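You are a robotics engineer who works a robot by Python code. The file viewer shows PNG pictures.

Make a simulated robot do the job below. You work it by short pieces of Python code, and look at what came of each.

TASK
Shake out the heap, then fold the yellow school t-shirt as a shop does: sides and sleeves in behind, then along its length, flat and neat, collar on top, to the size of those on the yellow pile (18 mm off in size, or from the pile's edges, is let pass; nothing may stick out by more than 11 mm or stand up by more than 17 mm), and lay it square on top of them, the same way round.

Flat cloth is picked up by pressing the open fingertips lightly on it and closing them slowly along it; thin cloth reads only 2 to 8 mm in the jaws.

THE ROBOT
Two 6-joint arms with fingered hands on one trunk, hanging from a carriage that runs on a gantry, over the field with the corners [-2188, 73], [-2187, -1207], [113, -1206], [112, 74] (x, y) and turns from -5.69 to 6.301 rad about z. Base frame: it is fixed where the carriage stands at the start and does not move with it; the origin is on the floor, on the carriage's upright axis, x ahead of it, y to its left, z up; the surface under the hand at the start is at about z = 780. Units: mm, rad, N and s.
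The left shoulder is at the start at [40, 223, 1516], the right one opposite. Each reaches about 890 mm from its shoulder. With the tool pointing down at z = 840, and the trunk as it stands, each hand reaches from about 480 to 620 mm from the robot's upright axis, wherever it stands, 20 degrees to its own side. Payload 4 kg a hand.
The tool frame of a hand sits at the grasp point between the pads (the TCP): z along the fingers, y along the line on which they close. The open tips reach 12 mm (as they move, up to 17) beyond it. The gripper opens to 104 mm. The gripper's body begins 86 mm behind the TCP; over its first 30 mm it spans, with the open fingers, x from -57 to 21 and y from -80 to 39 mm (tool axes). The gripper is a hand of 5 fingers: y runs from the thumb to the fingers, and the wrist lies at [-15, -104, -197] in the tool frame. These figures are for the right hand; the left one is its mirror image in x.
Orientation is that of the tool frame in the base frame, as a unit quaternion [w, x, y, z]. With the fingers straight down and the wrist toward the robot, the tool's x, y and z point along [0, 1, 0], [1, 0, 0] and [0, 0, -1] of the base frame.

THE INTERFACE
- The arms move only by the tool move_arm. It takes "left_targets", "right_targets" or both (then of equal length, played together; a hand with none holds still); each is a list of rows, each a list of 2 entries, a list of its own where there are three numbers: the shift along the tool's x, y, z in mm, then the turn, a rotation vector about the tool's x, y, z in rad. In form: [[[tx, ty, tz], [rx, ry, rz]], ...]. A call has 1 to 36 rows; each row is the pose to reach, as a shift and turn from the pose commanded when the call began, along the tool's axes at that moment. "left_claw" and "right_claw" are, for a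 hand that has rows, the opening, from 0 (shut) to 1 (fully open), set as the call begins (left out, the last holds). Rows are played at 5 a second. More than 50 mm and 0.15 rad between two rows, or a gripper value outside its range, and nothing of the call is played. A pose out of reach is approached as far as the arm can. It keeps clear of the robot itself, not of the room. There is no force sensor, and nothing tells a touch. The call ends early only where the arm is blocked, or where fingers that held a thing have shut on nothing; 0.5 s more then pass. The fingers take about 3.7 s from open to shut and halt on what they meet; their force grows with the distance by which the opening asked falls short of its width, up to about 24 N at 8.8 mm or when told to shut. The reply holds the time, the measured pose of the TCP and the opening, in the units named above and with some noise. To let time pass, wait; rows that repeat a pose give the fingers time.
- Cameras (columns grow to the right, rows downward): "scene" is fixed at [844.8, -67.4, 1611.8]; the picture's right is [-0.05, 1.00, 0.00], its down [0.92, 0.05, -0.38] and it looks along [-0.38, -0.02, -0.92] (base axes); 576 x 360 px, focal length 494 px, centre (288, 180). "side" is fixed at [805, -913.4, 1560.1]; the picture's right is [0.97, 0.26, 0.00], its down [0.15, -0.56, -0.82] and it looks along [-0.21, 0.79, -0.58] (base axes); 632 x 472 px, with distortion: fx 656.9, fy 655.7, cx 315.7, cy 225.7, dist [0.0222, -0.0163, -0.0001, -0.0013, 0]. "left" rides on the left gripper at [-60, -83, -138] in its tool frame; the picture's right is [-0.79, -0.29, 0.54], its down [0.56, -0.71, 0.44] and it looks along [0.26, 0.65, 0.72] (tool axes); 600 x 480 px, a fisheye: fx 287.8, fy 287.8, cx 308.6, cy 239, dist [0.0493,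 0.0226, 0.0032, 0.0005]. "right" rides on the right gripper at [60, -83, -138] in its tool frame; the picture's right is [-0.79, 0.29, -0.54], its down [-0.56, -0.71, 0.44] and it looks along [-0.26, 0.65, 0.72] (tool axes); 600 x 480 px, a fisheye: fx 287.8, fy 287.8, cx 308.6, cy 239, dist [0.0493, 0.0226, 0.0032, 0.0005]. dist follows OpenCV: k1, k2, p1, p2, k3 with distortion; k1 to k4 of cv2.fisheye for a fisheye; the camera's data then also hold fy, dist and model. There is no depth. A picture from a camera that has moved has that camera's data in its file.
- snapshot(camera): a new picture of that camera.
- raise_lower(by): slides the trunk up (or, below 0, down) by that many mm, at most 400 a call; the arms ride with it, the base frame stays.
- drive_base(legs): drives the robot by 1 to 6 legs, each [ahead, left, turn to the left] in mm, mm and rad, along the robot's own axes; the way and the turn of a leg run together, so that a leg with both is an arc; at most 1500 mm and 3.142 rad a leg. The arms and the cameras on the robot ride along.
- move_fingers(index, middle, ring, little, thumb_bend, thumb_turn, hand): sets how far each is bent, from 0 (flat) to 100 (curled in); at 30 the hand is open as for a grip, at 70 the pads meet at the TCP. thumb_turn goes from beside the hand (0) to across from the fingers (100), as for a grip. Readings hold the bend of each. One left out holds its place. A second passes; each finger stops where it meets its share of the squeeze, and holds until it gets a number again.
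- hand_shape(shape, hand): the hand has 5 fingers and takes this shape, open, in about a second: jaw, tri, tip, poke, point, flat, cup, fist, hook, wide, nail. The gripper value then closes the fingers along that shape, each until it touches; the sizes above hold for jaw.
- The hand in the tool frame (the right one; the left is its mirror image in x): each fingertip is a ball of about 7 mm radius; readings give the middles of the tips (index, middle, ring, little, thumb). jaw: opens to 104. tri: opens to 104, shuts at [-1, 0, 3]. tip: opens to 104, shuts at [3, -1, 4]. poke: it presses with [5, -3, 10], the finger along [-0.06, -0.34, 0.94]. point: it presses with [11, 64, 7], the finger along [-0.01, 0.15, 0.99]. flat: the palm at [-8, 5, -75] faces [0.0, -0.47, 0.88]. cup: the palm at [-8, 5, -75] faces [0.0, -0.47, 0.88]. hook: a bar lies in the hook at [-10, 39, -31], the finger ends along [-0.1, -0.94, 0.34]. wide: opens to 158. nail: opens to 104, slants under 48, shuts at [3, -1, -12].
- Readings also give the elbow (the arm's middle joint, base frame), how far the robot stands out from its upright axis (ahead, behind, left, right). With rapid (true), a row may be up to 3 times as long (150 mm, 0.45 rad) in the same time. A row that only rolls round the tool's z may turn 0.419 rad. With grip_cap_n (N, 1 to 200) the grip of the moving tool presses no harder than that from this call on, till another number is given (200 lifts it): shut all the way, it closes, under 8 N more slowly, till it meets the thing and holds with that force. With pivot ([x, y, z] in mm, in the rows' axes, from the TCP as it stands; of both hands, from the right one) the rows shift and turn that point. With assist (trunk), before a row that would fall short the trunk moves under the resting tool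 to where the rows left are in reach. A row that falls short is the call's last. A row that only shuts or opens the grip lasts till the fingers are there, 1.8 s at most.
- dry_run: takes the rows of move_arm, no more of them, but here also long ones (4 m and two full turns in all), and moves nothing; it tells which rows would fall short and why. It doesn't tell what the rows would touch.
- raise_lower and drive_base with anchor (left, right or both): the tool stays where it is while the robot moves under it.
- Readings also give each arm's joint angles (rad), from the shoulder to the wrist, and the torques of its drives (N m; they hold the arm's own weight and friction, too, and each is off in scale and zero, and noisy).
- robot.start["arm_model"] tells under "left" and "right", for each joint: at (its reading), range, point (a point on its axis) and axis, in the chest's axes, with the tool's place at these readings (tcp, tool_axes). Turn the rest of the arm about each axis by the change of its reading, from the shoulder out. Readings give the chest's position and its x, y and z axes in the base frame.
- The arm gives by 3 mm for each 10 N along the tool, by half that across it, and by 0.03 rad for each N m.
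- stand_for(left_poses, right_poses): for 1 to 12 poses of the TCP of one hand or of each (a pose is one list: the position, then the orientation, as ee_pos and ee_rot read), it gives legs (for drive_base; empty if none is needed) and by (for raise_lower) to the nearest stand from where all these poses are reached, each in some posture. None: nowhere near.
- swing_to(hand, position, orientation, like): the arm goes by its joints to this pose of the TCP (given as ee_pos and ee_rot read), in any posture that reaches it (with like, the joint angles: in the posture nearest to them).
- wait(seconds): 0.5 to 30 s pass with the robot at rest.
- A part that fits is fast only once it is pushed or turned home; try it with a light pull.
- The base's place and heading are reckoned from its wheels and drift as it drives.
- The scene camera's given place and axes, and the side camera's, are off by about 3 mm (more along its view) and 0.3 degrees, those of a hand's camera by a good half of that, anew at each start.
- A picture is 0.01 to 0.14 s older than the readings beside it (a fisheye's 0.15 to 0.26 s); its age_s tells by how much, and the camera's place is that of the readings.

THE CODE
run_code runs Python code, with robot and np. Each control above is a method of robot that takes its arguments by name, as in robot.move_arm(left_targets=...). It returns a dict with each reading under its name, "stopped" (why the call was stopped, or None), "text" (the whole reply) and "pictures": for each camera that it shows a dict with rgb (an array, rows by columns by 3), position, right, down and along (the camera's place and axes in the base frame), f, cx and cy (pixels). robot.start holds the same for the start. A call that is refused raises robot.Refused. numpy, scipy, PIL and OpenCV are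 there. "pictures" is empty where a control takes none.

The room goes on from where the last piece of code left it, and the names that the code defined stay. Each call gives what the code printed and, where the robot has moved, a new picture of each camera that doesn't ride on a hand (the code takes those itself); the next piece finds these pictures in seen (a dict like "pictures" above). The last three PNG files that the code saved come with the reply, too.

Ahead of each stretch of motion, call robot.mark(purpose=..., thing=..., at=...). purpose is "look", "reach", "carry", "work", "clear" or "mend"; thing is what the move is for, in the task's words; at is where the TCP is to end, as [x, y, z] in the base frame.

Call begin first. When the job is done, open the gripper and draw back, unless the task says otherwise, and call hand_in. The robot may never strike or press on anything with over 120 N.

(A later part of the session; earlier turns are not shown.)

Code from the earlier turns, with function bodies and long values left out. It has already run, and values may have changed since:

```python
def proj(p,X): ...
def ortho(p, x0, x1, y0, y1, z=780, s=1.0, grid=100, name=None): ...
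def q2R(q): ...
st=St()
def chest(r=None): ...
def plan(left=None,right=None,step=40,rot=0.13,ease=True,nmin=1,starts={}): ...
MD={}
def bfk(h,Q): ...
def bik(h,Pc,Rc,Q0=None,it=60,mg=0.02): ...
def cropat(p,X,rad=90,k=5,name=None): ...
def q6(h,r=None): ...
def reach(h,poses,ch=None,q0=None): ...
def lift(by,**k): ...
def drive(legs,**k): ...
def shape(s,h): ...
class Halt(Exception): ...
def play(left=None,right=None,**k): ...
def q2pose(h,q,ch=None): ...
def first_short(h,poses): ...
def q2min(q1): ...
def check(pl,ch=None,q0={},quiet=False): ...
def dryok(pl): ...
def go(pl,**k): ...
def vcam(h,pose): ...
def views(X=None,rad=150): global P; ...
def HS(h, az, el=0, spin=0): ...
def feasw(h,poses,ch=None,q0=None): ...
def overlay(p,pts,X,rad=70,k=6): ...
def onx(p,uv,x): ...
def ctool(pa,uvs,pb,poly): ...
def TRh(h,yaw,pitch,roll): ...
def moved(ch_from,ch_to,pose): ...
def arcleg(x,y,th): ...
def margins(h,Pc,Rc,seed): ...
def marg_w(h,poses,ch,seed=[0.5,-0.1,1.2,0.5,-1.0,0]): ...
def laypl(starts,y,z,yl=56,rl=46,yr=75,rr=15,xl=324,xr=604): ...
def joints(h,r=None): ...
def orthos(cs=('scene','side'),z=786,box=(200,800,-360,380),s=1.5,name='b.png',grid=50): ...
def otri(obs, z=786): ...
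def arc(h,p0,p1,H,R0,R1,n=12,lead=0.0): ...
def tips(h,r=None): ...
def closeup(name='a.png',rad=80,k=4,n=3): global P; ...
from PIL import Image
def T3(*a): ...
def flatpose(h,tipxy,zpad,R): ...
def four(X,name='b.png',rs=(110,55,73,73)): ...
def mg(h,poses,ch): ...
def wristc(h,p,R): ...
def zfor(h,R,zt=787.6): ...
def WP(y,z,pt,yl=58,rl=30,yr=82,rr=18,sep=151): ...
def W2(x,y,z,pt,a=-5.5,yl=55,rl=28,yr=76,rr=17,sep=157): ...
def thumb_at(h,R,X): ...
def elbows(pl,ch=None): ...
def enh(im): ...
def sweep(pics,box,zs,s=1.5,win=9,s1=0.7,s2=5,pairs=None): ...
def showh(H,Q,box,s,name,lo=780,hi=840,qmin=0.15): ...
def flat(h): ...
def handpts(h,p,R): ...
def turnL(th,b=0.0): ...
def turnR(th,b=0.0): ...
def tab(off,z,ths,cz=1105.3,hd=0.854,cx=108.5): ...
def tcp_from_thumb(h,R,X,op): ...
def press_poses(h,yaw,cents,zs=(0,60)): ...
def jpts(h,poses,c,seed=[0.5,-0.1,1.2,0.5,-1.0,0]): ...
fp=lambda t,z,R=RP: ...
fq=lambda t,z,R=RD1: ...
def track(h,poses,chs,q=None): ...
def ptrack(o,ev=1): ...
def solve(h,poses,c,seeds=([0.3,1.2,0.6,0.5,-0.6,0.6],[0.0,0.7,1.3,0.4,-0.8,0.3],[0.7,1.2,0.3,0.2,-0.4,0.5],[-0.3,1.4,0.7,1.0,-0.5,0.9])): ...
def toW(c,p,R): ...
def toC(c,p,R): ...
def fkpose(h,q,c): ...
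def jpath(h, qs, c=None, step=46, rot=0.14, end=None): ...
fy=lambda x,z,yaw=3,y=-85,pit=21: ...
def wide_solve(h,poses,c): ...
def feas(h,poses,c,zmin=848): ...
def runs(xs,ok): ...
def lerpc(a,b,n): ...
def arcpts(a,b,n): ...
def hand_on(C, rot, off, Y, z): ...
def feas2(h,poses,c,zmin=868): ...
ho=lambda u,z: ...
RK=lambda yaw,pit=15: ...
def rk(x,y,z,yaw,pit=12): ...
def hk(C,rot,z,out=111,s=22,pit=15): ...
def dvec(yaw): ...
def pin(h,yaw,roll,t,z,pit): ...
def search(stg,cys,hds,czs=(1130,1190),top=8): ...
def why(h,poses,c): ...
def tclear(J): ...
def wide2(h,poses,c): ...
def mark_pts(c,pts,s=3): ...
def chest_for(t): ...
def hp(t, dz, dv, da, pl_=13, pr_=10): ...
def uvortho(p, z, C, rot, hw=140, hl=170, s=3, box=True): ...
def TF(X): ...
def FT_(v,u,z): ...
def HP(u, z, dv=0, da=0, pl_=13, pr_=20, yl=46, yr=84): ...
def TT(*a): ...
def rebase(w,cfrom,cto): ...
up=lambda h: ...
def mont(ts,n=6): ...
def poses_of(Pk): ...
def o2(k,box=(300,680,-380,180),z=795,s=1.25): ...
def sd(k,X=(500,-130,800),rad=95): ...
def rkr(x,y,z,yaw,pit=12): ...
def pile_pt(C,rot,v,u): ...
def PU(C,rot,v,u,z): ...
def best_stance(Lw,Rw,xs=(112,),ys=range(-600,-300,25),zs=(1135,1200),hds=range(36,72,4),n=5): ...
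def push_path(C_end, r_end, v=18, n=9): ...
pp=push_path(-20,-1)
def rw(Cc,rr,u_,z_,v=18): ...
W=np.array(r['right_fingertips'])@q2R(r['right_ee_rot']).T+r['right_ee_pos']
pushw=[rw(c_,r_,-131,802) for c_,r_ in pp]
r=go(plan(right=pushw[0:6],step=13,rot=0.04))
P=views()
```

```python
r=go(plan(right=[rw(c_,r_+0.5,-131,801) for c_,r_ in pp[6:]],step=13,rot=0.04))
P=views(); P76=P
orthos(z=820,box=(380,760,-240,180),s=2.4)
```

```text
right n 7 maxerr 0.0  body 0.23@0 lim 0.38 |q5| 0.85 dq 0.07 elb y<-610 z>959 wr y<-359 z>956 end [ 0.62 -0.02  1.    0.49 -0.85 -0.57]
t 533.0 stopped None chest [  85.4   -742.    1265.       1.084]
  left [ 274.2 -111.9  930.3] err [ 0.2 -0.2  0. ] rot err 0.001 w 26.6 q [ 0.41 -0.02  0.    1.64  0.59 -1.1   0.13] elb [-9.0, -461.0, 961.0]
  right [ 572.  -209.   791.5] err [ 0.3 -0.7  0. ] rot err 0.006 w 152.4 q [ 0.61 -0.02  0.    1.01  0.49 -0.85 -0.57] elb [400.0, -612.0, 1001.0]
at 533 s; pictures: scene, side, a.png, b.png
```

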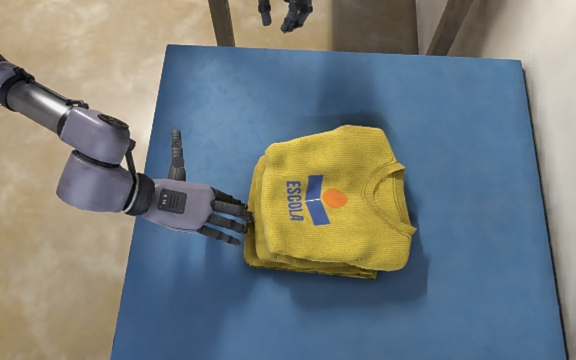

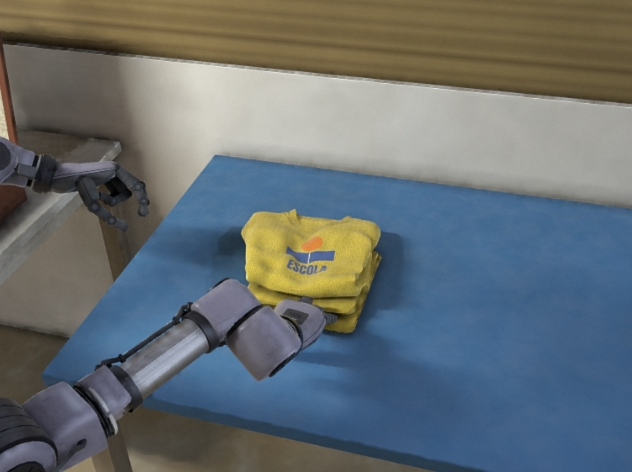

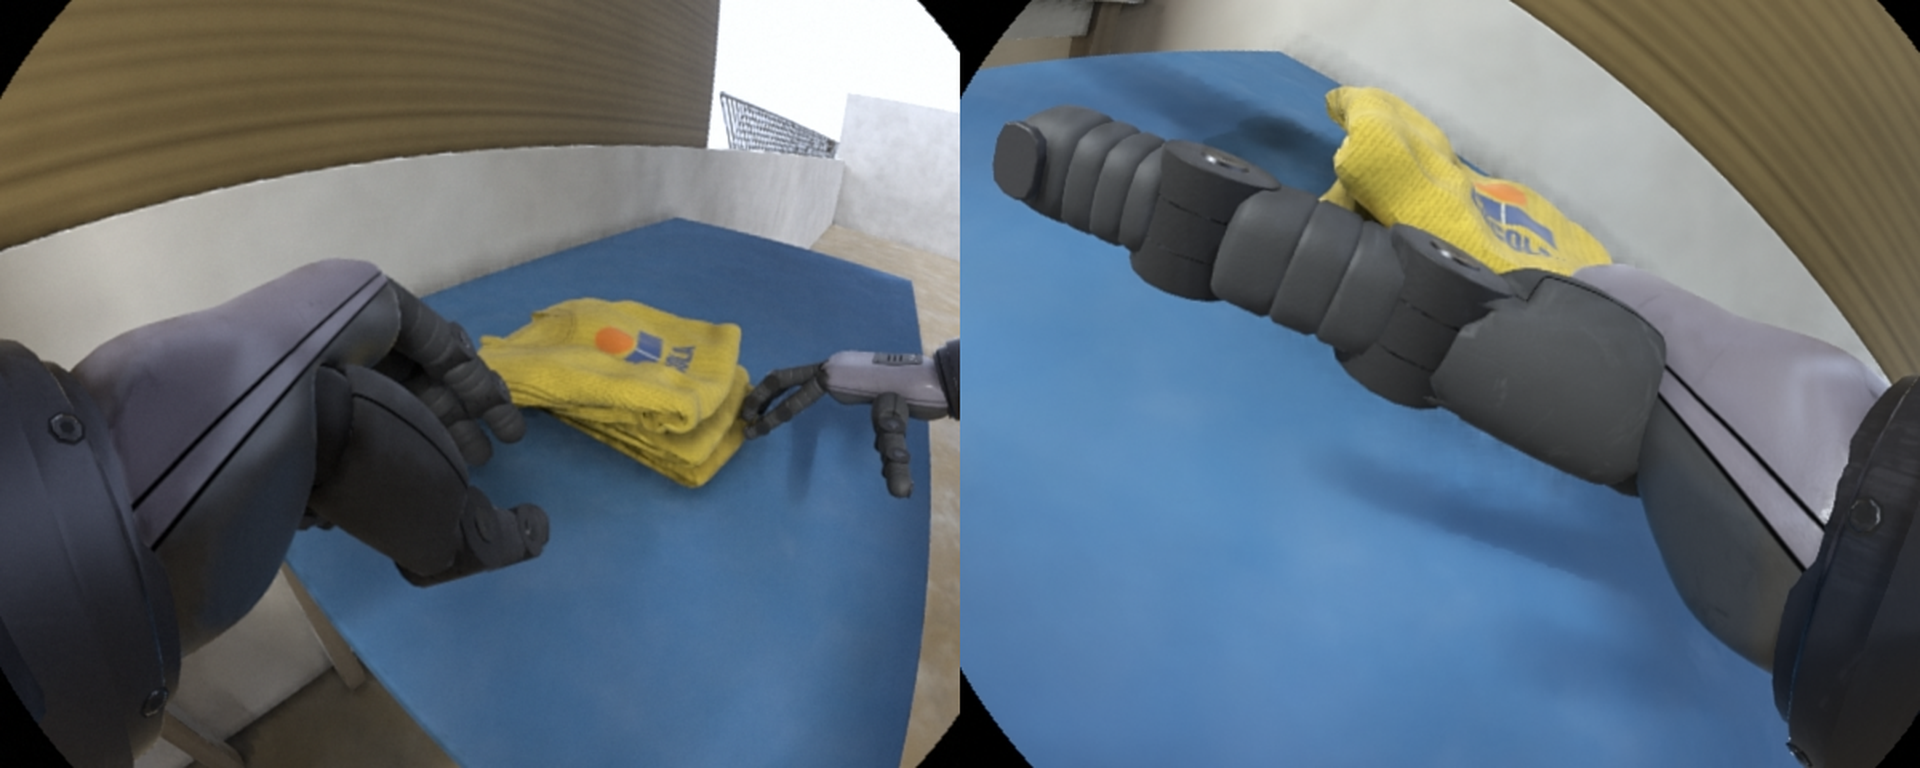

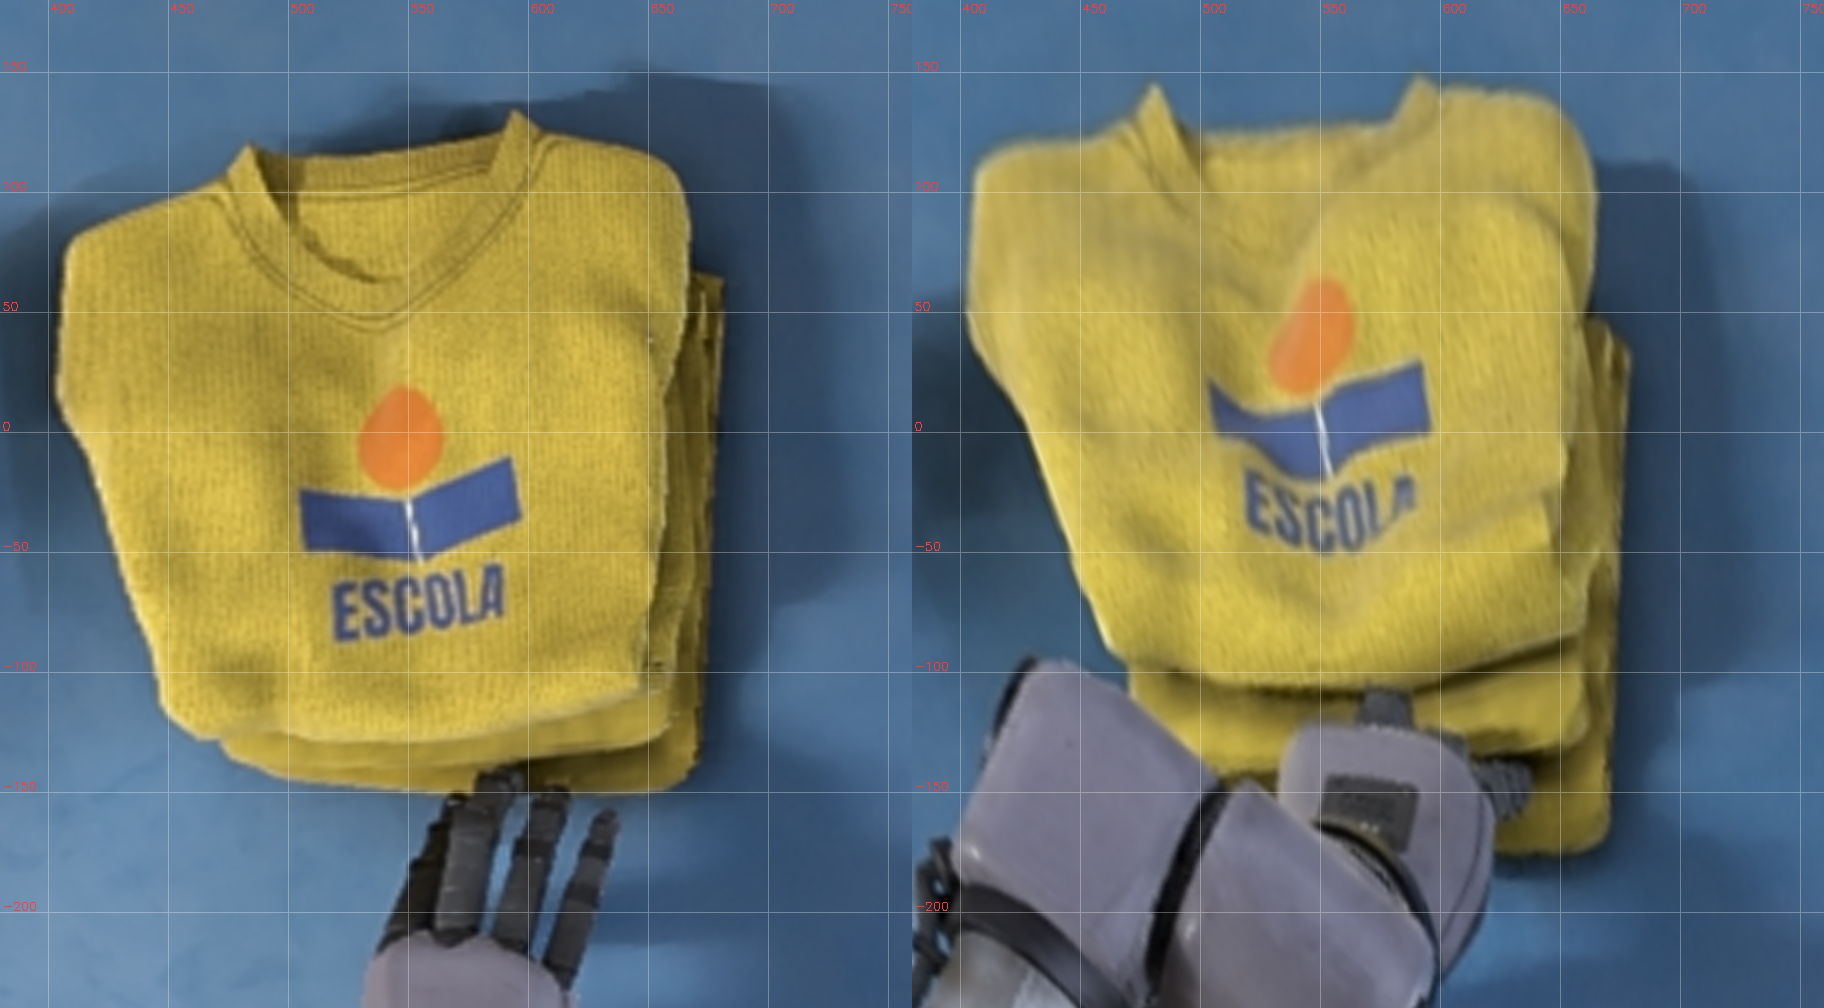

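```python
def TW(*a):
    X,e=T3(*a); return X.round(1),np.round(e,1)
def px(c,x,y,z=820): return (c,*proj(P[c],np.array([x,y,z],float)))
print('near peak',TW(px('scene',483,120),px('side',481,145)))
print('far peak',TW(px('scene',595,135),px('side',591,149)))
print('near sh',TW(px('scene',410,81),px('side',409,113)))
print('far sh',TW(px('scene',656,113),px('side',648,138)))
for nm,a,b in (('bookL',(505,-24),(504,23)),('bookR',(593,-10),(593,30)),('bookC',(551,-29),(548,12))): print(nm,TW(px('scene',*a),px('side',*b)))
for yl,rl in ((45,39),(55,45),(62,55)):
    print(yl,rl)
    Lw=[(np.array([462,y,z]),TRh('left',yl,p_,rl)) for y,z,p_ in ((90,850,10),(30,950,10),(-12,800,14))]
    Rw=[(np.array([638,y,z]),TRh('right',84,p_,2)) for y,z,p_ in ((108,845,12),(48,950,12),(6,800,16))]
    best_stance(Lw,Rw,ys=range(-560,-380,15),zs=(1135,1170,1200),hds=range(42,62,3),n=3)
```

```text
near peak (array([491.1, 115.4, 840.3]), array([1.1, 1.1]))
far peak (array([596.3, 132.4, 830.9]), array([2.1, 2.1]))
near sh (array([423.7,  76.2, 846.3]), array([0.6, 0.6]))
far sh (array([656.4, 108.9, 839.5]), array([4.2, 4.2]))
bookL (array([520.5, -26. , 858.4]), array([0.9, 0.9]))
bookR (array([603. , -12.3, 853.1]), array([0.5, 0.5]))
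bookC (array([561.5, -30.5, 853.4]), array([1.8, 1.8]))
45 39
(-0.23, 112, -425, 1200, 42, array([ 0.4 ,  0.03, -0.23]), array([0.  , 0.06, 0.15]))
(-0.27, 112, -455, 1135, 45, array([ 0.13, -0.14, -0.27]), array([0.09, 0.09, 0.15]))
(-0.3, 112, -425, 1170, 42, array([ 0.36,  0.04, -0.3 ]), array([0.06, 0.06, 0.13]))
55 45
(-0.38, 112, -425, 1200, 42, array([ 0.36, -0.23, -0.38]), array([0.  , 0.06, 0.15]))
(-0.43, 112, -455, 1135, 45, array([-0.06, -0.29, -0.43]), array([0.09, 0.09, 0.15]))
(-0.44, 112, -440, 1135, 42, array([-0.23, -0.44, -0.41]), array([0.05, 0.05, 0.11]))
62 55
(-0.31, 112, -425, 1200, 42, array([ 0.37, -0.24, -0.31]), array([0.  , 0.06, 0.15]))
(-0.41, 112, -425, 1170, 42, array([ 0.1 , -0.29, -0.41]), array([0.06, 0.06, 0.13]))
(-0.42, 112, -440, 1170, 45, array([ 0.22, -0.31, -0.42]), array([0.1 , 0.1 , 0.18]))
at 533 s; pictures: none, as the robot has not moved
```

```python
for yl,rl in ((40,35),(45,39),(55,45),(62,55)):
    print(yl,rl)
    Lw=[(np.array([462,y,z]),TRh('left',yl,p_,rl)) for y,z,p_ in ((90,850,20),(85,950,18),(55,800,8))]
    Rw=[(np.array([638,y,z]),TRh('right',84,p_,2)) for y,z,p_ in ((108,845,20),(103,950,18),(73,800,10))]
    best_stance(Lw,Rw,ys=range(-560,-380,15),zs=(1135,1170,1200),hds=range(42,62,3),n=3)
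```

```text
40 35
(0.21, 112, -500, 1135, 54, array([0.29, 0.26, 0.22]), array([0.22, 0.21, 0.23]))
(0.21, 112, -485, 1200, 54, array([0.28, 0.24, 0.21]), array([0.24, 0.22, 0.25]))
(0.2, 112, -485, 1170, 54, array([0.27, 0.23, 0.2 ]), array([0.23, 0.22, 0.24]))
45 39
(0.21, 112, -500, 1135, 54, array([0.28, 0.25, 0.22]), array([0.22, 0.21, 0.23]))
(0.19, 112, -500, 1170, 54, array([0.29, 0.26, 0.23]), array([0.23, 0.21, 0.19]))
(0.19, 112, -485, 1200, 54, array([0.27, 0.23, 0.19]), array([0.24, 0.22, 0.25]))
55 45
(0.16, 112, -485, 1170, 51, array([0.29, 0.25, 0.16]), array([0.19, 0.17, 0.2 ]))
(0.14, 112, -500, 1170, 54, array([0.26, 0.22, 0.14]), array([0.23, 0.21, 0.19]))
(0.14, 112, -530, 1170, 60, array([0.2 , 0.16, 0.14]), array([0.21, 0.3 , 0.14]))
62 55
(0.16, 112, -485, 1170, 51, array([0.3 , 0.26, 0.16]), array([0.19, 0.17, 0.2 ]))
(0.13, 112, -455, 1200, 48, array([0.3 , 0.21, 0.13]), array([0.16, 0.13, 0.17]))
(0.13, 112, -500, 1170, 54, array([0.27, 0.23, 0.13]), array([0.23, 0.21, 0.19]))
at 533 s; pictures: none, as the robot has not moved
```

```python
SA=(112,-490,1200,np.radians(54))
hl=(np.array([462,88,905.]),TRh('left',42,20,36)); hr=(np.array([640,108,900.]),TRh('right',84,20,2))
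robot.mark(purpose='mend',thing='shoulders of the yellow t-shirt, to open its collar half',at=[640.,108.,900.])
c=chest(); R0=st.cmd['right']
wl=rebase(hl,SA,c); wr=rebase(hr,SA,c); print(wl[0],wr[0])
L0=st.cmd['left']
pl=plan(left=[(L0[0]*0.8+wl[0]*0.2,L0[1]),(L0[0]*0.5+wl[0]*0.5,L0[1]),wl],right=[(R0[0]+[0,-22,14],R0[1]),(R0[0]+[-10,-10,110],R0[1]),wr],step=32)
r=go(pl)
shape('tri','right')
r=drive([arcleg(*SA[:2],SA[3])])
r=lift(SA[2]-chest()[2])
P=views(); P77=P
print(tips('left'),tips('right'))
orthos(z=842,box=(380,760,-200,200),s=2.4)
```

```text
[ 350.386 -120.416  970.   ] [523.786 -75.513 965.   ]
left n 11 maxerr 0.0  body 0.13@4 lim 0.26 |q5| 1.11 dq 0.05 elb y<-442 z>963 wr y<-153 z>1046 end [ 0.56 -0.14  1.5   0.6  -1.15 -0.06]
right n 11 maxerr 0.0  body 0.23@10 lim 0.23 |q5| 0.88 dq 0.17 elb y<-516 z>985 wr y<-240 z>959 end [ 1.01 -0.17  0.75  0.38 -0.88 -0.52]
t 535.7 stopped None chest [  85.4   -741.8   1265.       1.084]
  left [ 350.8 -119.9  970.1] err [0.4 0.5 0.1] rot err 0.007 w 26.6 q [ 0.56 -0.14  0.    1.5   0.6  -1.15 -0.06] elb [48.0, -442.0, 993.0]
  right [523.6 -75.  965.5] err [-0.2  0.5  0.5] rot err 0.003 w 152.4 q [ 1.01 -0.17  0.    0.75  0.38 -0.88 -0.52] elb [391.0, -515.0, 1111.0]
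right tri [32.0, 30.0, 95.0, 95.0, 17.0, 97.0] [[10.2, 54.1, 5.1], [-10.7, 59.3, 3.8], [-26.1, -7.4, -54.8], [-41.9, -10.7, -60.2], [2.7, -59.1, 1.7]] 99.6
t 538.7 stopped None chest [ 111.9   -490.6   1265.       0.943]
  left [461.7  88.  970.2] err [0. 0. 0.] rot err 0.000 w 26.6 q [ 0.56 -0.14  0.    1.5   0.6  -1.15 -0.06] elb [116.0, -189.0, 993.0]
  right [639.5 107.5 965.5] err [0. 0. 0.] rot err 0.000 w 98.0 q [ 1.01 -0.17  0.    0.76  0.38 -0.88 -0.52] elb [446.0, -310.0, 1110.0]
t 540.1 stopped None chest [ 112.1   -490.3   1200.6      0.943]
  left [462.1  88.3 906.5] err [0. 0. 0.] rot err 0.000 w 26.6 q [ 0.56 -0.14  0.    1.5   0.6  -1.15 -0.06] elb [117.0, -188.0, 929.0]
  right [639.6 107.7 900.7] err [0. 0. 0.] rot err 0.000 w 98.0 q [ 1.01 -0.17  0.    0.76  0.38 -0.88 -0.52] elb [446.0, -309.0, 1045.0]
[[481.7  94.1 915.2]
 [473.9 107.  905.1]
 [449.   74.1 896.4]] [[634.8 161.  914.6]
 [656.1 163.5 916.9]
 [633.9  52.3 878.2]]
at 540 s; pictures: scene, side, a.png, b.png
```

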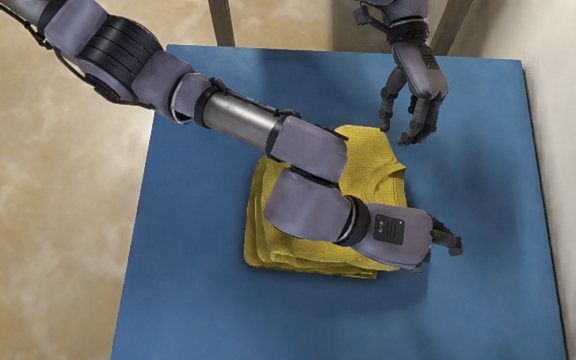

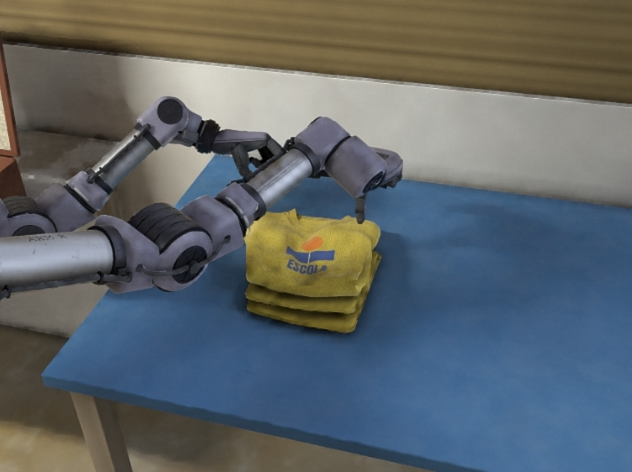

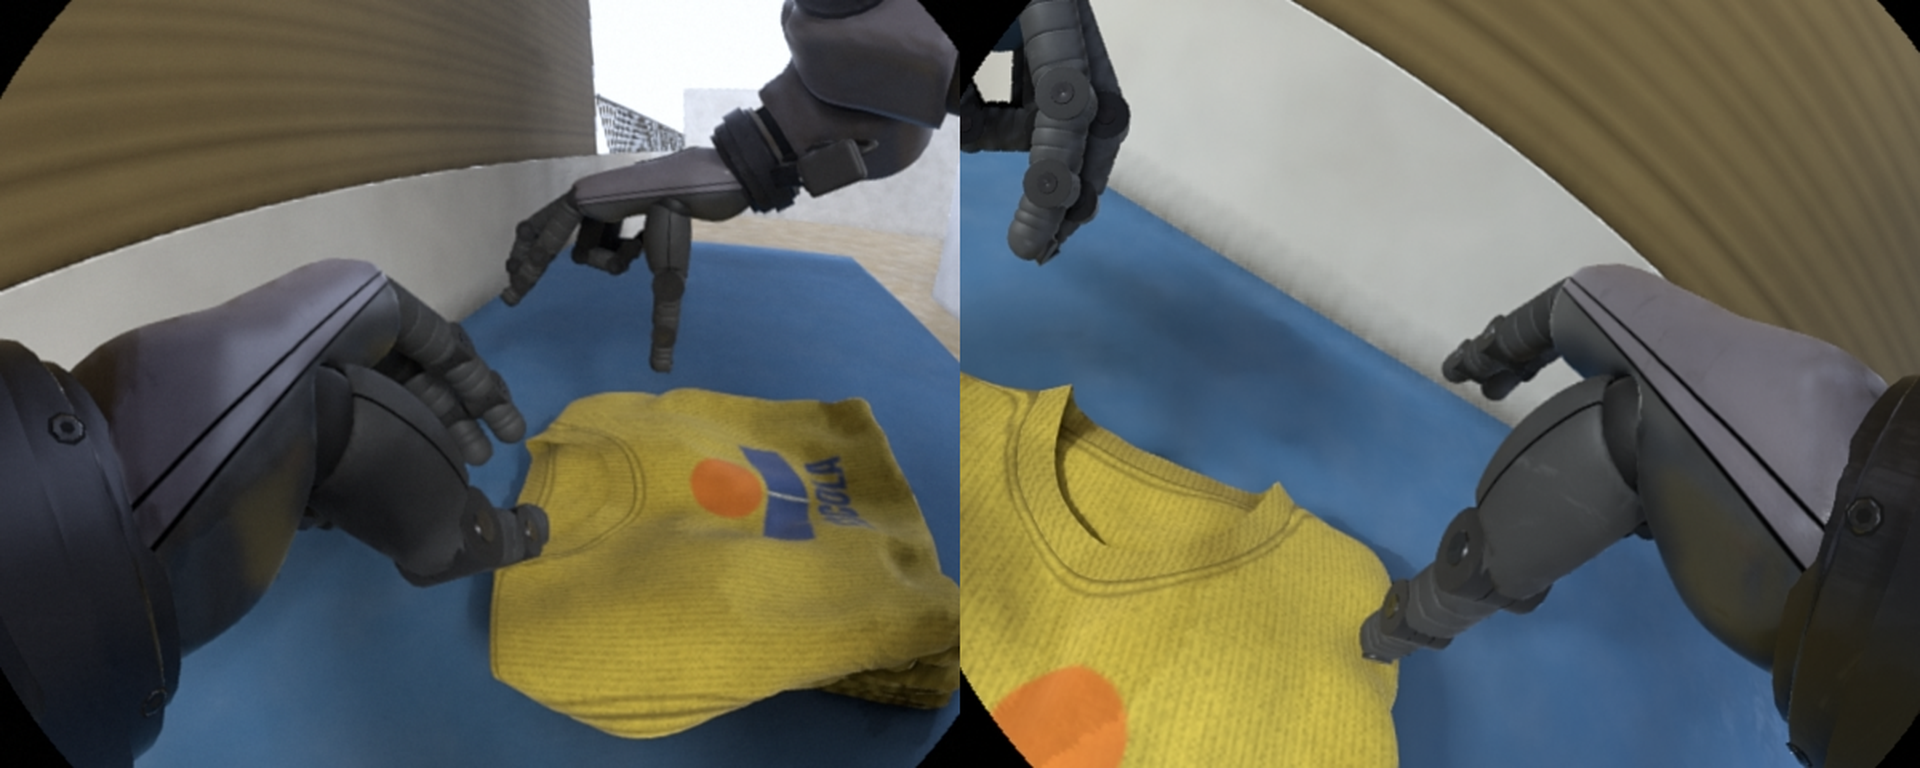

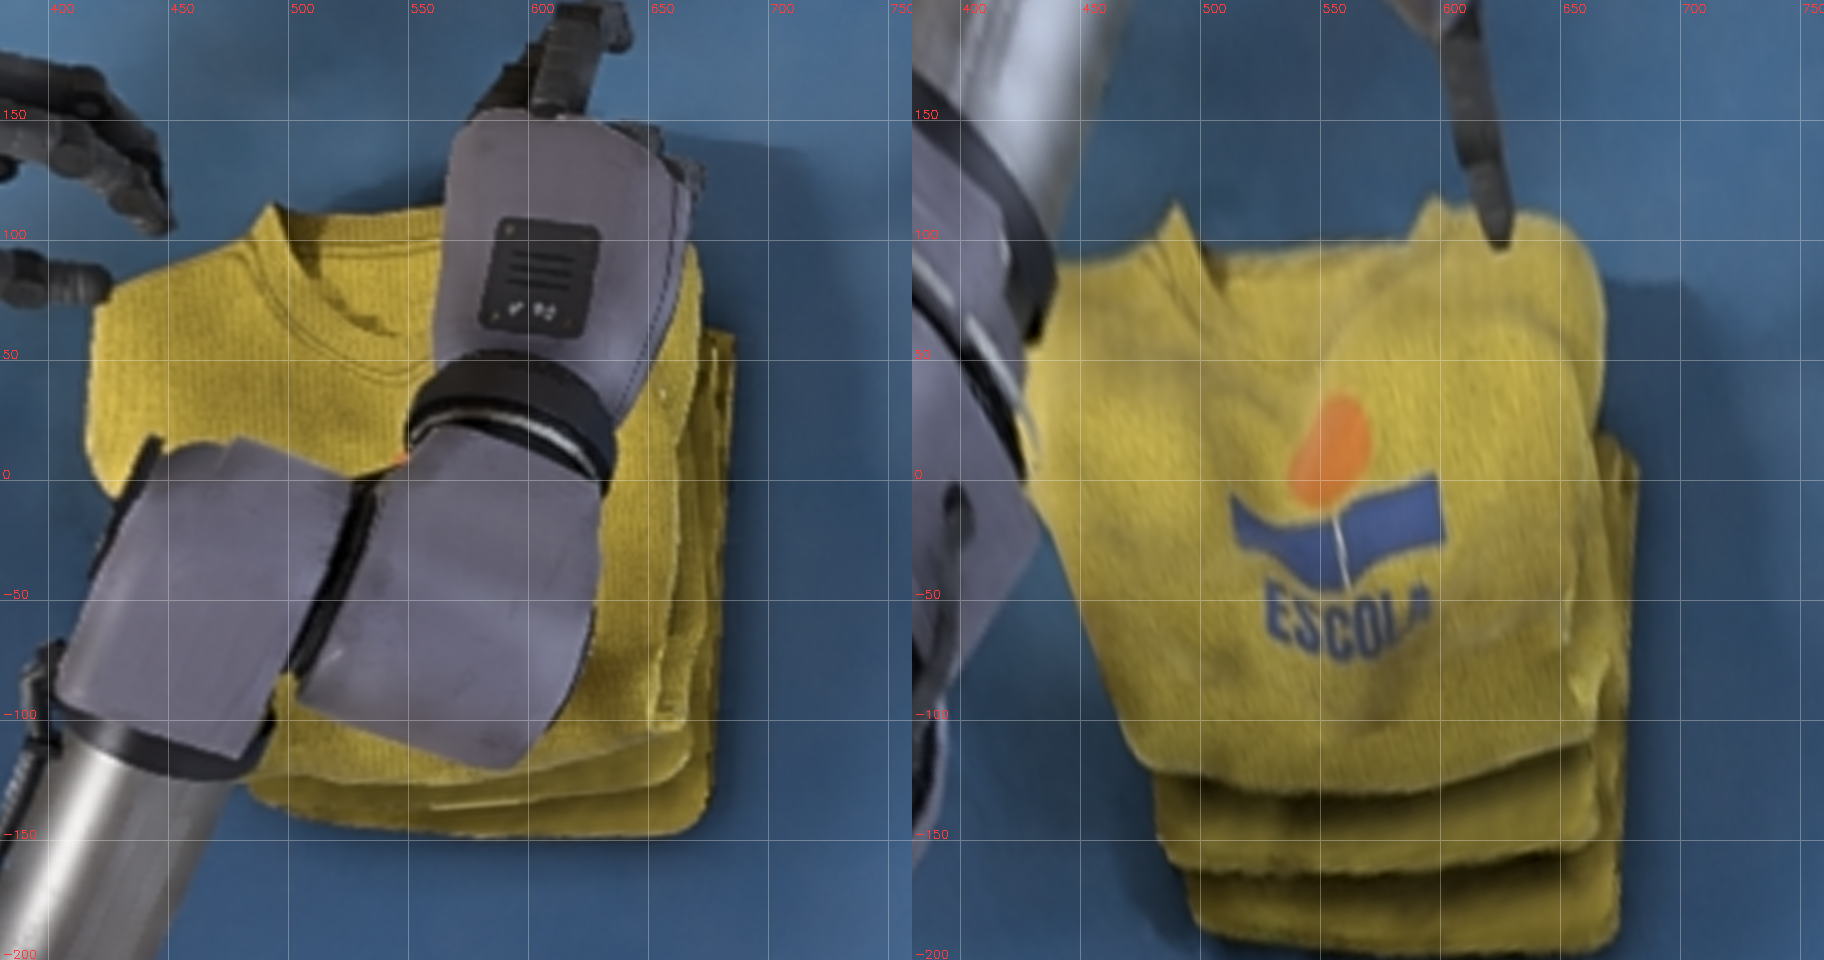

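```python
print('far peak',TW(('right',198.1,301.9),('left',328,275.6)),TW(('right',198.1,301.9),px('side',598,120,842)))
print('near peak',TW(('right',69.4,241),px('side',490,117,842),px('scene',494,116,842)))
print('near sh',TW(('left',307.5,424),px('scene',420,77,842)))
Image.fromarray(np.hstack([ortho(P['left'],400,700,-20,160,z=846,s=3,grid=20),ortho(P['right'],400,700,-20,160,z=838,s=3,grid=20)])).save('b.png')
for yl,rl in ((42,30),(50,36),(56,45)):
    print(yl,rl)
    Lw=[(np.array([466,y,z]),TRh('left',yl,p_,rl)) for y,z,p_ in ((90,838,-2),(85,945,0),(60,800,0))]
    Rw=[(np.array([634,y,z]),TRh('right',82,p_,2)) for y,z,p_ in ((110,833,-2),(103,945,0),(78,800,0))]
    best_stance(Lw,Rw,ys=range(-500,-360,15),zs=(1135,1170,1200),hds=range(45,66,3),n=4)
```

```text
far peak (array([592.5, 135.5, 822.2]), array([1.3, 1.3])) (array([593.6, 127.1, 834.2]), array([3.5, 3.5]))
near peak (array([491.6, 115.1, 840.3]), array([3.2, 2.9, 2.1]))
near sh (array([417.3,  77.3, 836.9]), array([0.6, 0.6]))
42 30
(-0.12, 112, -440, 1135, 51, array([ 0.16,  0.13, -0.12]), array([0.05, 0.15, 0.18]))
(-0.2, 112, -395, 1200, 45, array([ 0.08,  0.05, -0.2 ]), array([0.08, 0.08, 0.12]))
(-0.21, 112, -410, 1200, 48, array([ 0.06,  0.03, -0.21]), array([0.06, 0.12, 0.16]))
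(-0.22, 112, -425, 1200, 51, array([ 0.04,  0.01, -0.22]), array([0.02, 0.16, 0.2 ]))
50 36
(-0.24, 112, -440, 1135, 51, array([ 0.06,  0.12, -0.24]), array([0.05, 0.15, 0.18]))
(-0.25, 112, -395, 1200, 45, array([ 0.02, -0.04, -0.25]), array([0.08, 0.08, 0.12]))
(-0.26, 112, -410, 1200, 48, array([-0.  , -0.06, -0.26]), array([0.06, 0.12, 0.16]))
(-0.28, 112, -425, 1200, 51, array([-0.02, -0.08, -0.28]), array([0.02, 0.16, 0.2 ]))
56 45
(-0.16, 112, -425, 1135, 48, array([ 0.15,  0.12, -0.16]), array([0.09, 0.11, 0.13]))
(-0.17, 112, -395, 1200, 45, array([ 0.06, -0.04, -0.17]), array([0.08, 0.08, 0.12]))
(-0.18, 112, -410, 1135, 45, array([ 0.01, -0.07, -0.18]), array([0.08, 0.07, 0.09]))
(-0.2, 112, -440, 1135, 51, array([-0.2 ,  0.13, -0.18]), array([0.05, 0.15, 0.18]))
at 540 s; pictures: b.png
```

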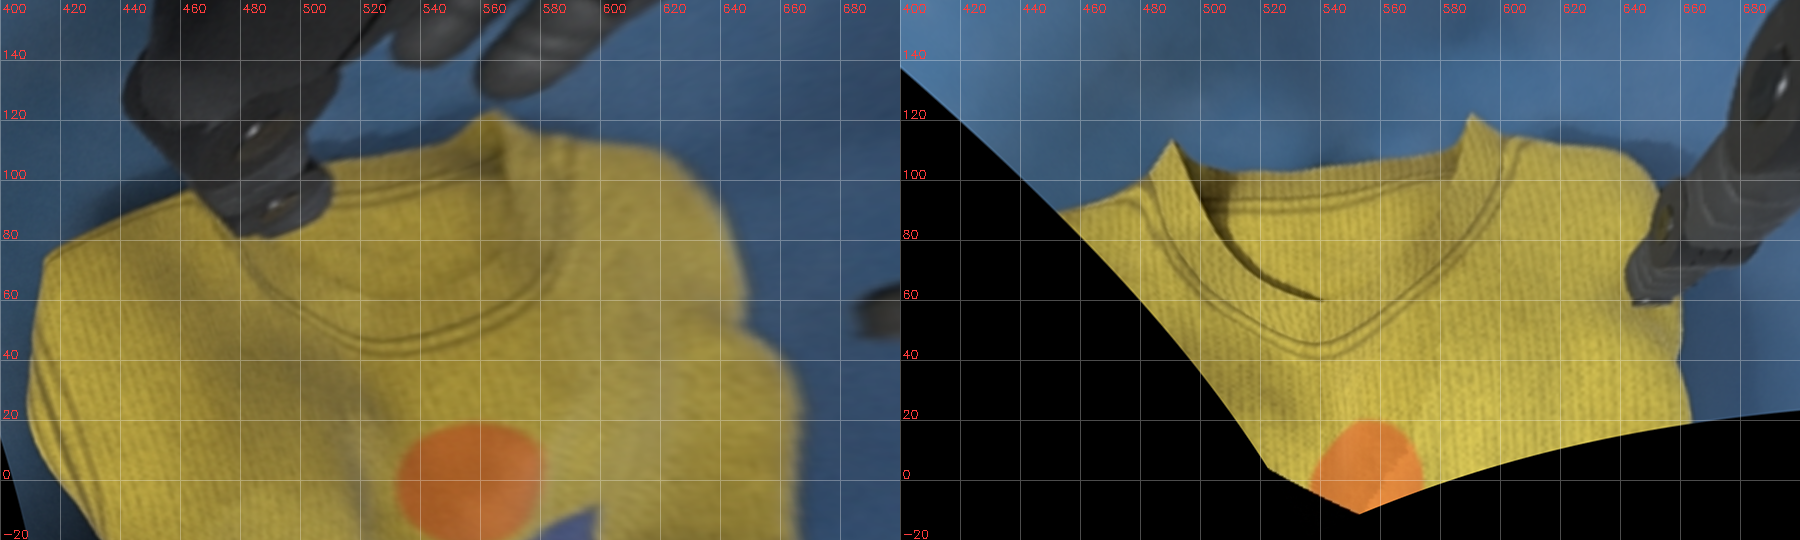

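```python
print(MD['left']['lo'].round(2),MD['left']['hi'].round(2))
for pit in (-15,-22):
  for yl,rl in ((42,25),(50,33),(58,42)):
    print(pit,yl,rl)
    Lw=[(np.array([466,y,z]),TRh('left',yl,p_,rl)) for y,z,p_ in ((97,835,pit),(88,850,pit),(88,945,pit+6),(90,800,pit+10))]
    Rw=[(np.array([630,y,z]),TRh('right',80,p_,8)) for y,z,p_ in ((116,830,pit),(104,845,pit),(106,945,pit+6),(108,800,pit+10))]
    best_stance(Lw,Rw,ys=range(-420,-280,15),zs=(1150,1200,1250),hds=range(42,62,3),n=2)
```

```text
[-1.15 -0.4   0.03 -2.86 -2.01 -3.  ] [2.97 2.57 2.51 2.86 2.01 3.  ]
-15 42 25
(-1.0, 112, -330, 1150, 42, array([-0.23, -0.32, -1.  , -0.51]), array([0.08, 0.08, 0.07, 0.09]))
(-1.0, 112, -315, 1150, 42, array([-0.4, -1. , -1. , -1. ]), array([0.08, 0.08, 0.08, 0.1 ]))
-15 50 33
(-1.0, 112, -330, 1150, 42, array([-0.24, -0.33, -1.  , -0.51]), array([0.08, 0.08, 0.07, 0.09]))
(-1.0, 112, -315, 1150, 42, array([-0.41, -1.  , -1.  , -1.  ]), array([0.08, 0.08, 0.08, 0.1 ]))
-15 58 42
(-1.0, 112, -330, 1150, 42, array([-0.31, -0.4 , -1.  , -0.51]), array([0.08, 0.08, 0.07, 0.09]))
(-1.0, 112, -315, 1150, 42, array([-0.47, -1.  , -1.  , -1.  ]), array([0.08, 0.08, 0.08, 0.1 ]))
-22 42 25
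(-1.0, 112, -300, 1150, 42, array([-1., -1., -1., -1.]), array([0.09, 0.09, 0.08, 0.1 ]))
(-1.0, 112, -285, 1150, 42, array([-1., -1., -1., -1.]), array([0.09, 0.09, 0.09, 0.11]))
-22 50 33
(-1.0, 112, -300, 1150, 42, array([-0.41, -1.  , -1.  , -1.  ]), array([0.09, 0.09, 0.08, 0.1 ]))
(-1.0, 112, -285, 1150, 42, array([-1., -1., -1., -1.]), array([0.09, 0.09, 0.09, 0.11]))
-22 58 42
(-1.0, 112, -300, 1150, 42, array([-0.48, -1.  , -1.  , -1.  ]), array([0.09, 0.09, 0.08, 0.1 ]))
(-1.0, 112, -285, 1150, 42, array([-1., -1., -1., -1.]), array([0.09, 0.09, 0.09, 0.11]))
at 540 s; pictures: none, as the robot has not moved
```

```python
import itertools
def best2(Lopts,Ropts,ys,zs,hds,xs=(112,),n=3):
    res=[]
    for hd,y,x,z in itertools.product(hds,ys,xs,zs):
        c=(x,y,z,np.radians(hd))
        keysR=list(Ropts); k=len(Ropts[keysR[0]])
        mr=feas2('right',sum([Ropts[q] for q in keysR],[]),c)[0].reshape(-1,k).min(1)
        if mr.max()<0: continue
        keysL=list(Lopts); k=len(Lopts[keysL[0]])
        ml=feas2('left',sum([Lopts[q] for q in keysL],[]),c)[0].reshape(-1,k).min(1)
        res.append((round(float(min(ml.max(),mr.max())),2),x,y,z,hd,keysL[ml.argmax()],round(float(ml.max()),2),keysR[mr.argmax()],round(float(mr.max()),2)))
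    res.sort(key=lambda r:-r[0])
    for r_ in res[:n]: print(r_)
    return res
for dx in (0,-60):
  for pit in (-8,-18):
    print(dx,pit)
    Lo={(yl,rl):[(np.array([466+dx,y,z]),TRh('left',yl,p_,rl)) for y,z,p_ in ((97,835,-15),(88,940,-10))] for yl in (30,45,60) for rl in (25,40,55)}
    Ro={(yr,rr):[(np.array([630+dx,y,z]),TRh('right',yr,p_,rr)) for y,z,p_ in ((112,832,pit),(104,940,pit+5))] for yr in (60,72,84) for rr in (-15,0,15)}
    best2(Lo,Ro,range(-500,-330,20),(1135,1200),range(40,66,4))
```

```text
0 -8
(0.24, 112, -340, 1200, 48, (30, 55), 0.25, (84, 15), 0.24)
(0.24, 112, -380, 1200, 52, (30, 55), 0.24, (72, 15), 0.25)
(0.24, 112, -440, 1135, 56, (30, 55), 0.26, (60, 15), 0.24)
0 -18
(0.22, 112, -380, 1135, 52, (30, 55), 0.22, (60, 15), 0.22)
(0.2, 112, -340, 1200, 48, (30, 55), 0.25, (72, 15), 0.2)
(0.2, 112, -360, 1200, 52, (30, 55), 0.2, (60, 15), 0.23)
-60 -8
(0.28, 112, -440, 1200, 60, (30, 55), 0.28, (84, 15), 0.29)
(0.25, 112, -460, 1135, 60, (45, 55), 0.25, (84, 15), 0.27)
(0.24, 112, -400, 1200, 56, (30, 55), 0.25, (84, 15), 0.24)
-60 -18
(0.24, 112, -420, 1200, 60, (30, 55), 0.24, (72, 15), 0.26)
(0.23, 112, -380, 1200, 56, (30, 55), 0.23, (84, 15), 0.23)
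(0.22, 112, -460, 1135, 60, (45, 55), 0.25, (60, 15), 0.22)
at 540 s; pictures: none, as the robot has not moved
```

```python
for pit in (-6,-16):
    print(pit)
    Lo={(yl,rl,pl_):[(np.array([466,y,z]),TRh('left',yl,p_,rl)) for y,z,p_ in ((97,835,pl_),(88,940,pl_))] for yl in (58,70) for rl in (45,60,72) for pl_ in (-10,-22)}
    Ro={(yr,rr):[(np.array([628,y,z]),TRh('right',yr,p_,rr)) for y,z,p_ in ((113,832,pit),(104,940,pit+5))] for yr in (58,70) for rr in (10,22,34)}
    best2(Lo,Ro,range(-500,-330,20),(1135,1200),range(44,66,4),n=6)
```

```text
-6
(0.27, 112, -440, 1135, 52, (58, 72, -22), 0.28, (58, 34), 0.27)
(0.25, 112, -420, 1200, 52, (58, 72, -22), 0.25, (58, 34), 0.27)
(0.24, 112, -460, 1135, 56, (58, 72, -22), 0.24, (58, 34), 0.27)
(0.23, 112, -400, 1200, 48, (58, 72, -22), 0.3, (58, 34), 0.23)
(0.21, 112, -440, 1200, 56, (58, 72, -22), 0.21, (58, 22), 0.27)
(0.2, 112, -420, 1135, 52, (58, 60, -22), 0.2, (58, 34), 0.28)
-16
(0.13, 112, -400, 1135, 52, (58, 60, -22), 0.13, (58, 34), 0.3)
(0.1, 112, -420, 1135, 56, (58, 60, -22), 0.1, (58, 34), 0.36)
(0.08, 112, -440, 1135, 60, (58, 60, -22), 0.08, (58, 34), 0.35)
(0.07, 112, -460, 1135, 64, (58, 72, -22), 0.07, (58, 34), 0.34)
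(0.03, 112, -340, 1200, 44, (58, 72, -22), 0.03, (58, 34), 0.21)
(-0.03, 112, -380, 1135, 48, (58, 60, -22), -0.03, (58, 34), 0.24)
at 540 s; pictures: none, as the robot has not moved
```

```python
def FTIP(h,op):
    y=7+op*52; F=np.array([[8.5,y,4.4],[-10.3,y,4.1],[0,-y-0.5,3.2]])
    if h=='left': F[:,0]*=-1
    return F
RL=TRh('left',58,-22,60); RR=TRh('right',60,-22,32)
for h,R in (('left',RL),('right',RR)):
    for op in (0.36,0): print(h,op,(FTIP(h,op)@R.T).round(1).tolist())
    print(handpts(h,np.zeros(3),R).round().tolist())
thL=np.array([441,68,847.]); thR=np.array([616,92,840.5])
oL=thL-RL@FTIP('left',0.36)[2]; oR=thR-RR@FTIP('right',0.36)[2]
cL=thL+[1,2,1]-RL@FTIP('left',0)[2]; cR=thR+[2,5,1]-RR@FTIP('right',0)[2]
print(oL,(FTIP('left',0.36)@RL.T+oL).round().tolist(),cL); print(oR,(FTIP('right',0.36)@RR.T+oR).round().tolist(),cR)
Lw=[(oL+[0,0,50],RL),(oL,RL),(cL,RL),(cL+[0,0,100],TRh('left',58,-18,60))]
Rw=[(oR+[0,0,50],RR),(oR,RR),(cR,RR),(cR+[0,0,100],TRh('right',60,-14,32))]
res=best_stance(Lw,Rw,ys=range(-440,-330,10),zs=(1135,1165,1200),hds=range(46,60,2),n=6)
```

```text
left 0.36 [[20.5, 17.6, -4.8], [9.1, 17.6, -19.8], [-10.9, -22.6, 8.3]]
left 0 [[11.3, 2.9, 2.2], [-0.1, 2.9, -12.8], [-1.7, -7.9, 1.3]]
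[[-54.0, 27.0, 8.0], [-69.0, 30.0, -1.0], [-37.0, 29.0, -8.0], [-54.0, 34.0, -15.0], [-35.0, 51.0, -12.0], [-53.0, 51.0, -21.0], [-89.0, 66.0, -5.0], [-109.0, 60.0, 9.0]]
right 0.36 [[3.8, 25.7, -8.9], [15.9, 14.5, -17.9], [-14.1, -21.1, 7.3]]
right 0 [[-4.9, 10.6, -1.9], [7.3, -0.6, -10.9], [-5.5, -6.1, 0.3]]
[[47.0, -21.0, 33.0], [60.0, -32.0, 32.0], [45.0, -10.0, 13.0], [60.0, -21.0, 14.0], [62.0, 5.0, 13.0], [75.0, -10.0, 12.0], [100.0, -25.0, 43.0], [100.0, -41.0, 62.0]]
[451.85   90.594 838.661] [[472.0, 108.0, 834.0], [461.0, 108.0, 819.0], [441.0, 68.0, 847.0]] [443.652  77.874 846.674]
[630.132 113.086 833.194] [[634.0, 139.0, 824.0], [646.0, 128.0, 815.0], [616.0, 92.0, 840.0]] [623.454 103.055 841.207]
(-0.18, 112, -390, 1135, 54, array([-0.07, -0.06, -0.16, -0.18]), array([0.34, 0.21, 0.34, 0.32]))
(-0.19, 112, -400, 1135, 56, array([-0.07, -0.08, -0.17, -0.19]), array([0.34, 0.2 , 0.37, 0.33]))
(-0.2, 112, -380, 1135, 52, array([-0.2 , -0.05, -0.15, -0.16]), array([0.32, 0.21, 0.31, 0.31]))
(-0.2, 112, -410, 1135, 58, array([-0.08, -0.09, -0.18, -0.2 ]), array([0.34, 0.2 , 0.4 , 0.33]))
(-0.21, 112, -400, 1165, 56, array([-0.08, -0.07, -0.16, -0.21]), array([0.28, 0.01, 0.35, 0.37]))
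(-0.27, 112, -340, 1165, 46, array([-0.09, -0.07, -0.15, -0.27]), array([0.24, 0.23, 0.24, 0.23]))
at 540 s; pictures: none, as the robot has not moved
```

```python
def grasp(h,R,th,dth,op=0.36):
    o=th-R@FTIP(h,op)[2]; c=th+dth-R@FTIP(h,0)[2]; return [(o,R),(c,R),(c+[0,0,100],R)]
thL=np.array([449,72,846.]); thR=np.array([614,92,840.5])
Lo={(yl,rl,pl_):grasp('left',TRh('left',yl,pl_,rl),thL,[1,2,1]) for yl in (52,60) for rl in (55,65,75) for pl_ in (-22,-32)}
Ro={(yr,rr,p_):grasp('right',TRh('right',yr,p_,rr),thR,[2,5,1]) for yr in (50,60) for rr in (32,45) for p_ in (-16,)}
res=best2(Lo,Ro,range(-470,-360,15),(1135,1175),range(46,62,3),n=10)
```

```text
(0.3, 112, -410, 1175, 52, (52, 75, -32), 0.3, (50, 45, -16), 0.32)
(0.29, 112, -380, 1175, 49, (52, 75, -32), 0.3, (50, 45, -16), 0.29)
(0.29, 112, -425, 1135, 52, (52, 65, -22), 0.29, (50, 45, -16), 0.31)
(0.28, 112, -395, 1175, 49, (52, 75, -32), 0.34, (50, 45, -16), 0.28)
(0.28, 112, -440, 1135, 55, (52, 75, -32), 0.28, (50, 45, -16), 0.36)
(0.26, 112, -365, 1175, 49, (52, 75, -32), 0.26, (60, 45, -16), 0.34)
(0.26, 112, -395, 1175, 52, (52, 75, -32), 0.26, (50, 45, -16), 0.34)
(0.26, 112, -425, 1175, 55, (52, 75, -32), 0.26, (50, 45, -16), 0.37)
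(0.25, 112, -365, 1175, 46, (52, 75, -32), 0.32, (50, 45, -16), 0.25)
(0.25, 112, -410, 1135, 52, (52, 65, -22), 0.25, (50, 45, -16), 0.32)
at 540 s; pictures: none, as the robot has not moved
```

```python
RL=TRh('left',54,-22,65); RR=TRh('right',52,-18,43)
SA=(112,-420,1135,np.radians(52))
gL=grasp('left',RL,thL,[1,2,1]); gR=grasp('right',RR,thR,[2,5,1])
print((FTIP('left',0.36)@RL.T+gL[0][0]).round().tolist(),(FTIP('right',0.36)@RR.T+gR[0][0]).round().tolist())
hl=(gL[0][0]+[0,0,48],RL); hr=(gR[0][0]+[0,0,48],RR)
for h,g,hv in (('left',gL,hl),('right',gR,hr)):
    m,Q,J=feas2(h,[hv]+g,SA); print(h,m.round(2),tclear(J).round(),J[:,2].round().tolist())
c=chest(); wl=rebase(hl,SA,c); wr=rebase(hr,SA,c); print(wl[0],wr[0])
pl=plan(left=[wl],right=[wr],step=30,rot=0.11)
if check(pl):
    robot.mark(purpose='mend',thing='shoulders of the yellow t-shirt, to open its collar half',at=[float(x) for x in gR[0][0]])
    r=go(pl,lc=0.36,rc=0.36)
    r=drive([arcleg(*SA[:2],SA[3])]); r=lift(SA[2]-chest()[2])
    P=views(); P78=P; print(tips('left'),tips('right'))
    Image.fromarray(np.hstack([ortho(P['left'],400,700,-20,160,z=838,s=3,grid=20),ortho(P['right'],400,700,-20,160,z=828,s=3,grid=20)])).save('b.png')
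```

```text
[[483.0, 110.0, 833.0], [472.0, 110.0, 818.0], [449.0, 72.0, 846.0]] [[640.0, 136.0, 829.0], [648.0, 125.0, 817.0], [614.0, 92.0, 840.0]]
left [0.28 0.29 0.26 0.26] [74. 69. 69. 74.] [[124.0, -111.0, 865.0], [113.0, -120.0, 854.0], [110.0, -130.0, 848.0], [136.0, -105.0, 876.0]]
right [0.32 0.28 0.32 0.31] [188. 172. 157. 186.] [[490.0, -254.0, 1017.0], [491.0, -255.0, 1015.0], [481.0, -264.0, 986.0], [487.0, -253.0, 1014.0]]
[442.83   35.589 951.032] [612.39   58.734 948.223]
left n 11 maxerr 0.0  body 0.13@0 lim 0.26 |q5| 1.17 dq 0.10 elb y<-181 z>929 wr y<83 z>1016 end [ 0.57 -0.12  1.64  0.67 -1.53  0.9 ]
right n 11 maxerr 0.0  body 0.23@0 lim 0.23 |q5| 0.91 dq 0.11 elb y<-306 z>1048 wr y<-59 z>1055 end [ 1.13 -0.08  0.72  0.52 -1.37  0.45]
left n 11 maxerr 0.0  body 0.13@0 lim 0.26 |q5| 1.17 dq 0.10 elb y<-181 z>929 wr y<83 z>1016 end [ 0.57 -0.12  1.64  0.67 -1.53  0.9 ]
right n 11 maxerr 0.0  body 0.23@0 lim 0.23 |q5| 0.91 dq 0.11 elb y<-306 z>1048 wr y<-59 z>1055 end [ 1.13 -0.08  0.72  0.52 -1.37  0.45]
t 543.0 stopped None chest [ 111.9   -490.7   1200.6      0.943]
  left [442.3  35.3 949.2] err [-0.5 -0.3 -1.8] rot err 0.002 w 35.7 q [ 0.57 -0.12  0.    1.64  0.67 -1.53  0.9 ] elb [112.0, -182.0, 929.0]
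  right [612.7  58.2 947.8] err [ 0.3 -0.5 -0.4] rot err 0.006 w 38.4 q [ 1.13 -0.08  0.    0.73  0.52 -1.37  0.45] elb [484.0, -312.0, 1081.0]
t 544.5 stopped None chest [ 112.6   -420.9   1200.6      0.907]
  left [461.9  92.8 949.1] err [0. 0. 0.] rot err 0.000 w 35.7 q [ 0.57 -0.12  0.    1.64  0.67 -1.53  0.9 ] elb [124.0, -112.0, 930.0]
  right [632.8 109.5 947.1] err [0. 0. 0.] rot err 0.000 w 38.4 q [ 1.13 -0.08  0.    0.72  0.52 -1.37  0.45] elb [491.0, -255.0, 1082.0]
t 545.9 stopped None chest [ 112.9   -420.    1134.7      0.907]
  left [462.5  94.  884.8] err [0. 0. 0.] rot err 0.000 w 35.7 q [ 0.57 -0.12  0.    1.64  0.67 -1.53  0.9 ] elb [124.0, -112.0, 864.0]
  right [633.2 110.8 883. ] err [0. 0. 0.] rot err 0.000 w 38.4 q [ 1.13 -0.08  0.    0.72  0.52 -1.37  0.45] elb [491.0, -255.0, 1016.0]
[[483.8 111.9 880.2]
 [473.1 110.3 865.2]
 [451.1  72.8 893.8]] [[642.5 136.  876.6]
 [650.1 125.3 865.3]
 [615.8  91.6 889.3]]
at 546 s; pictures: scene, side, a.png, b.png
```

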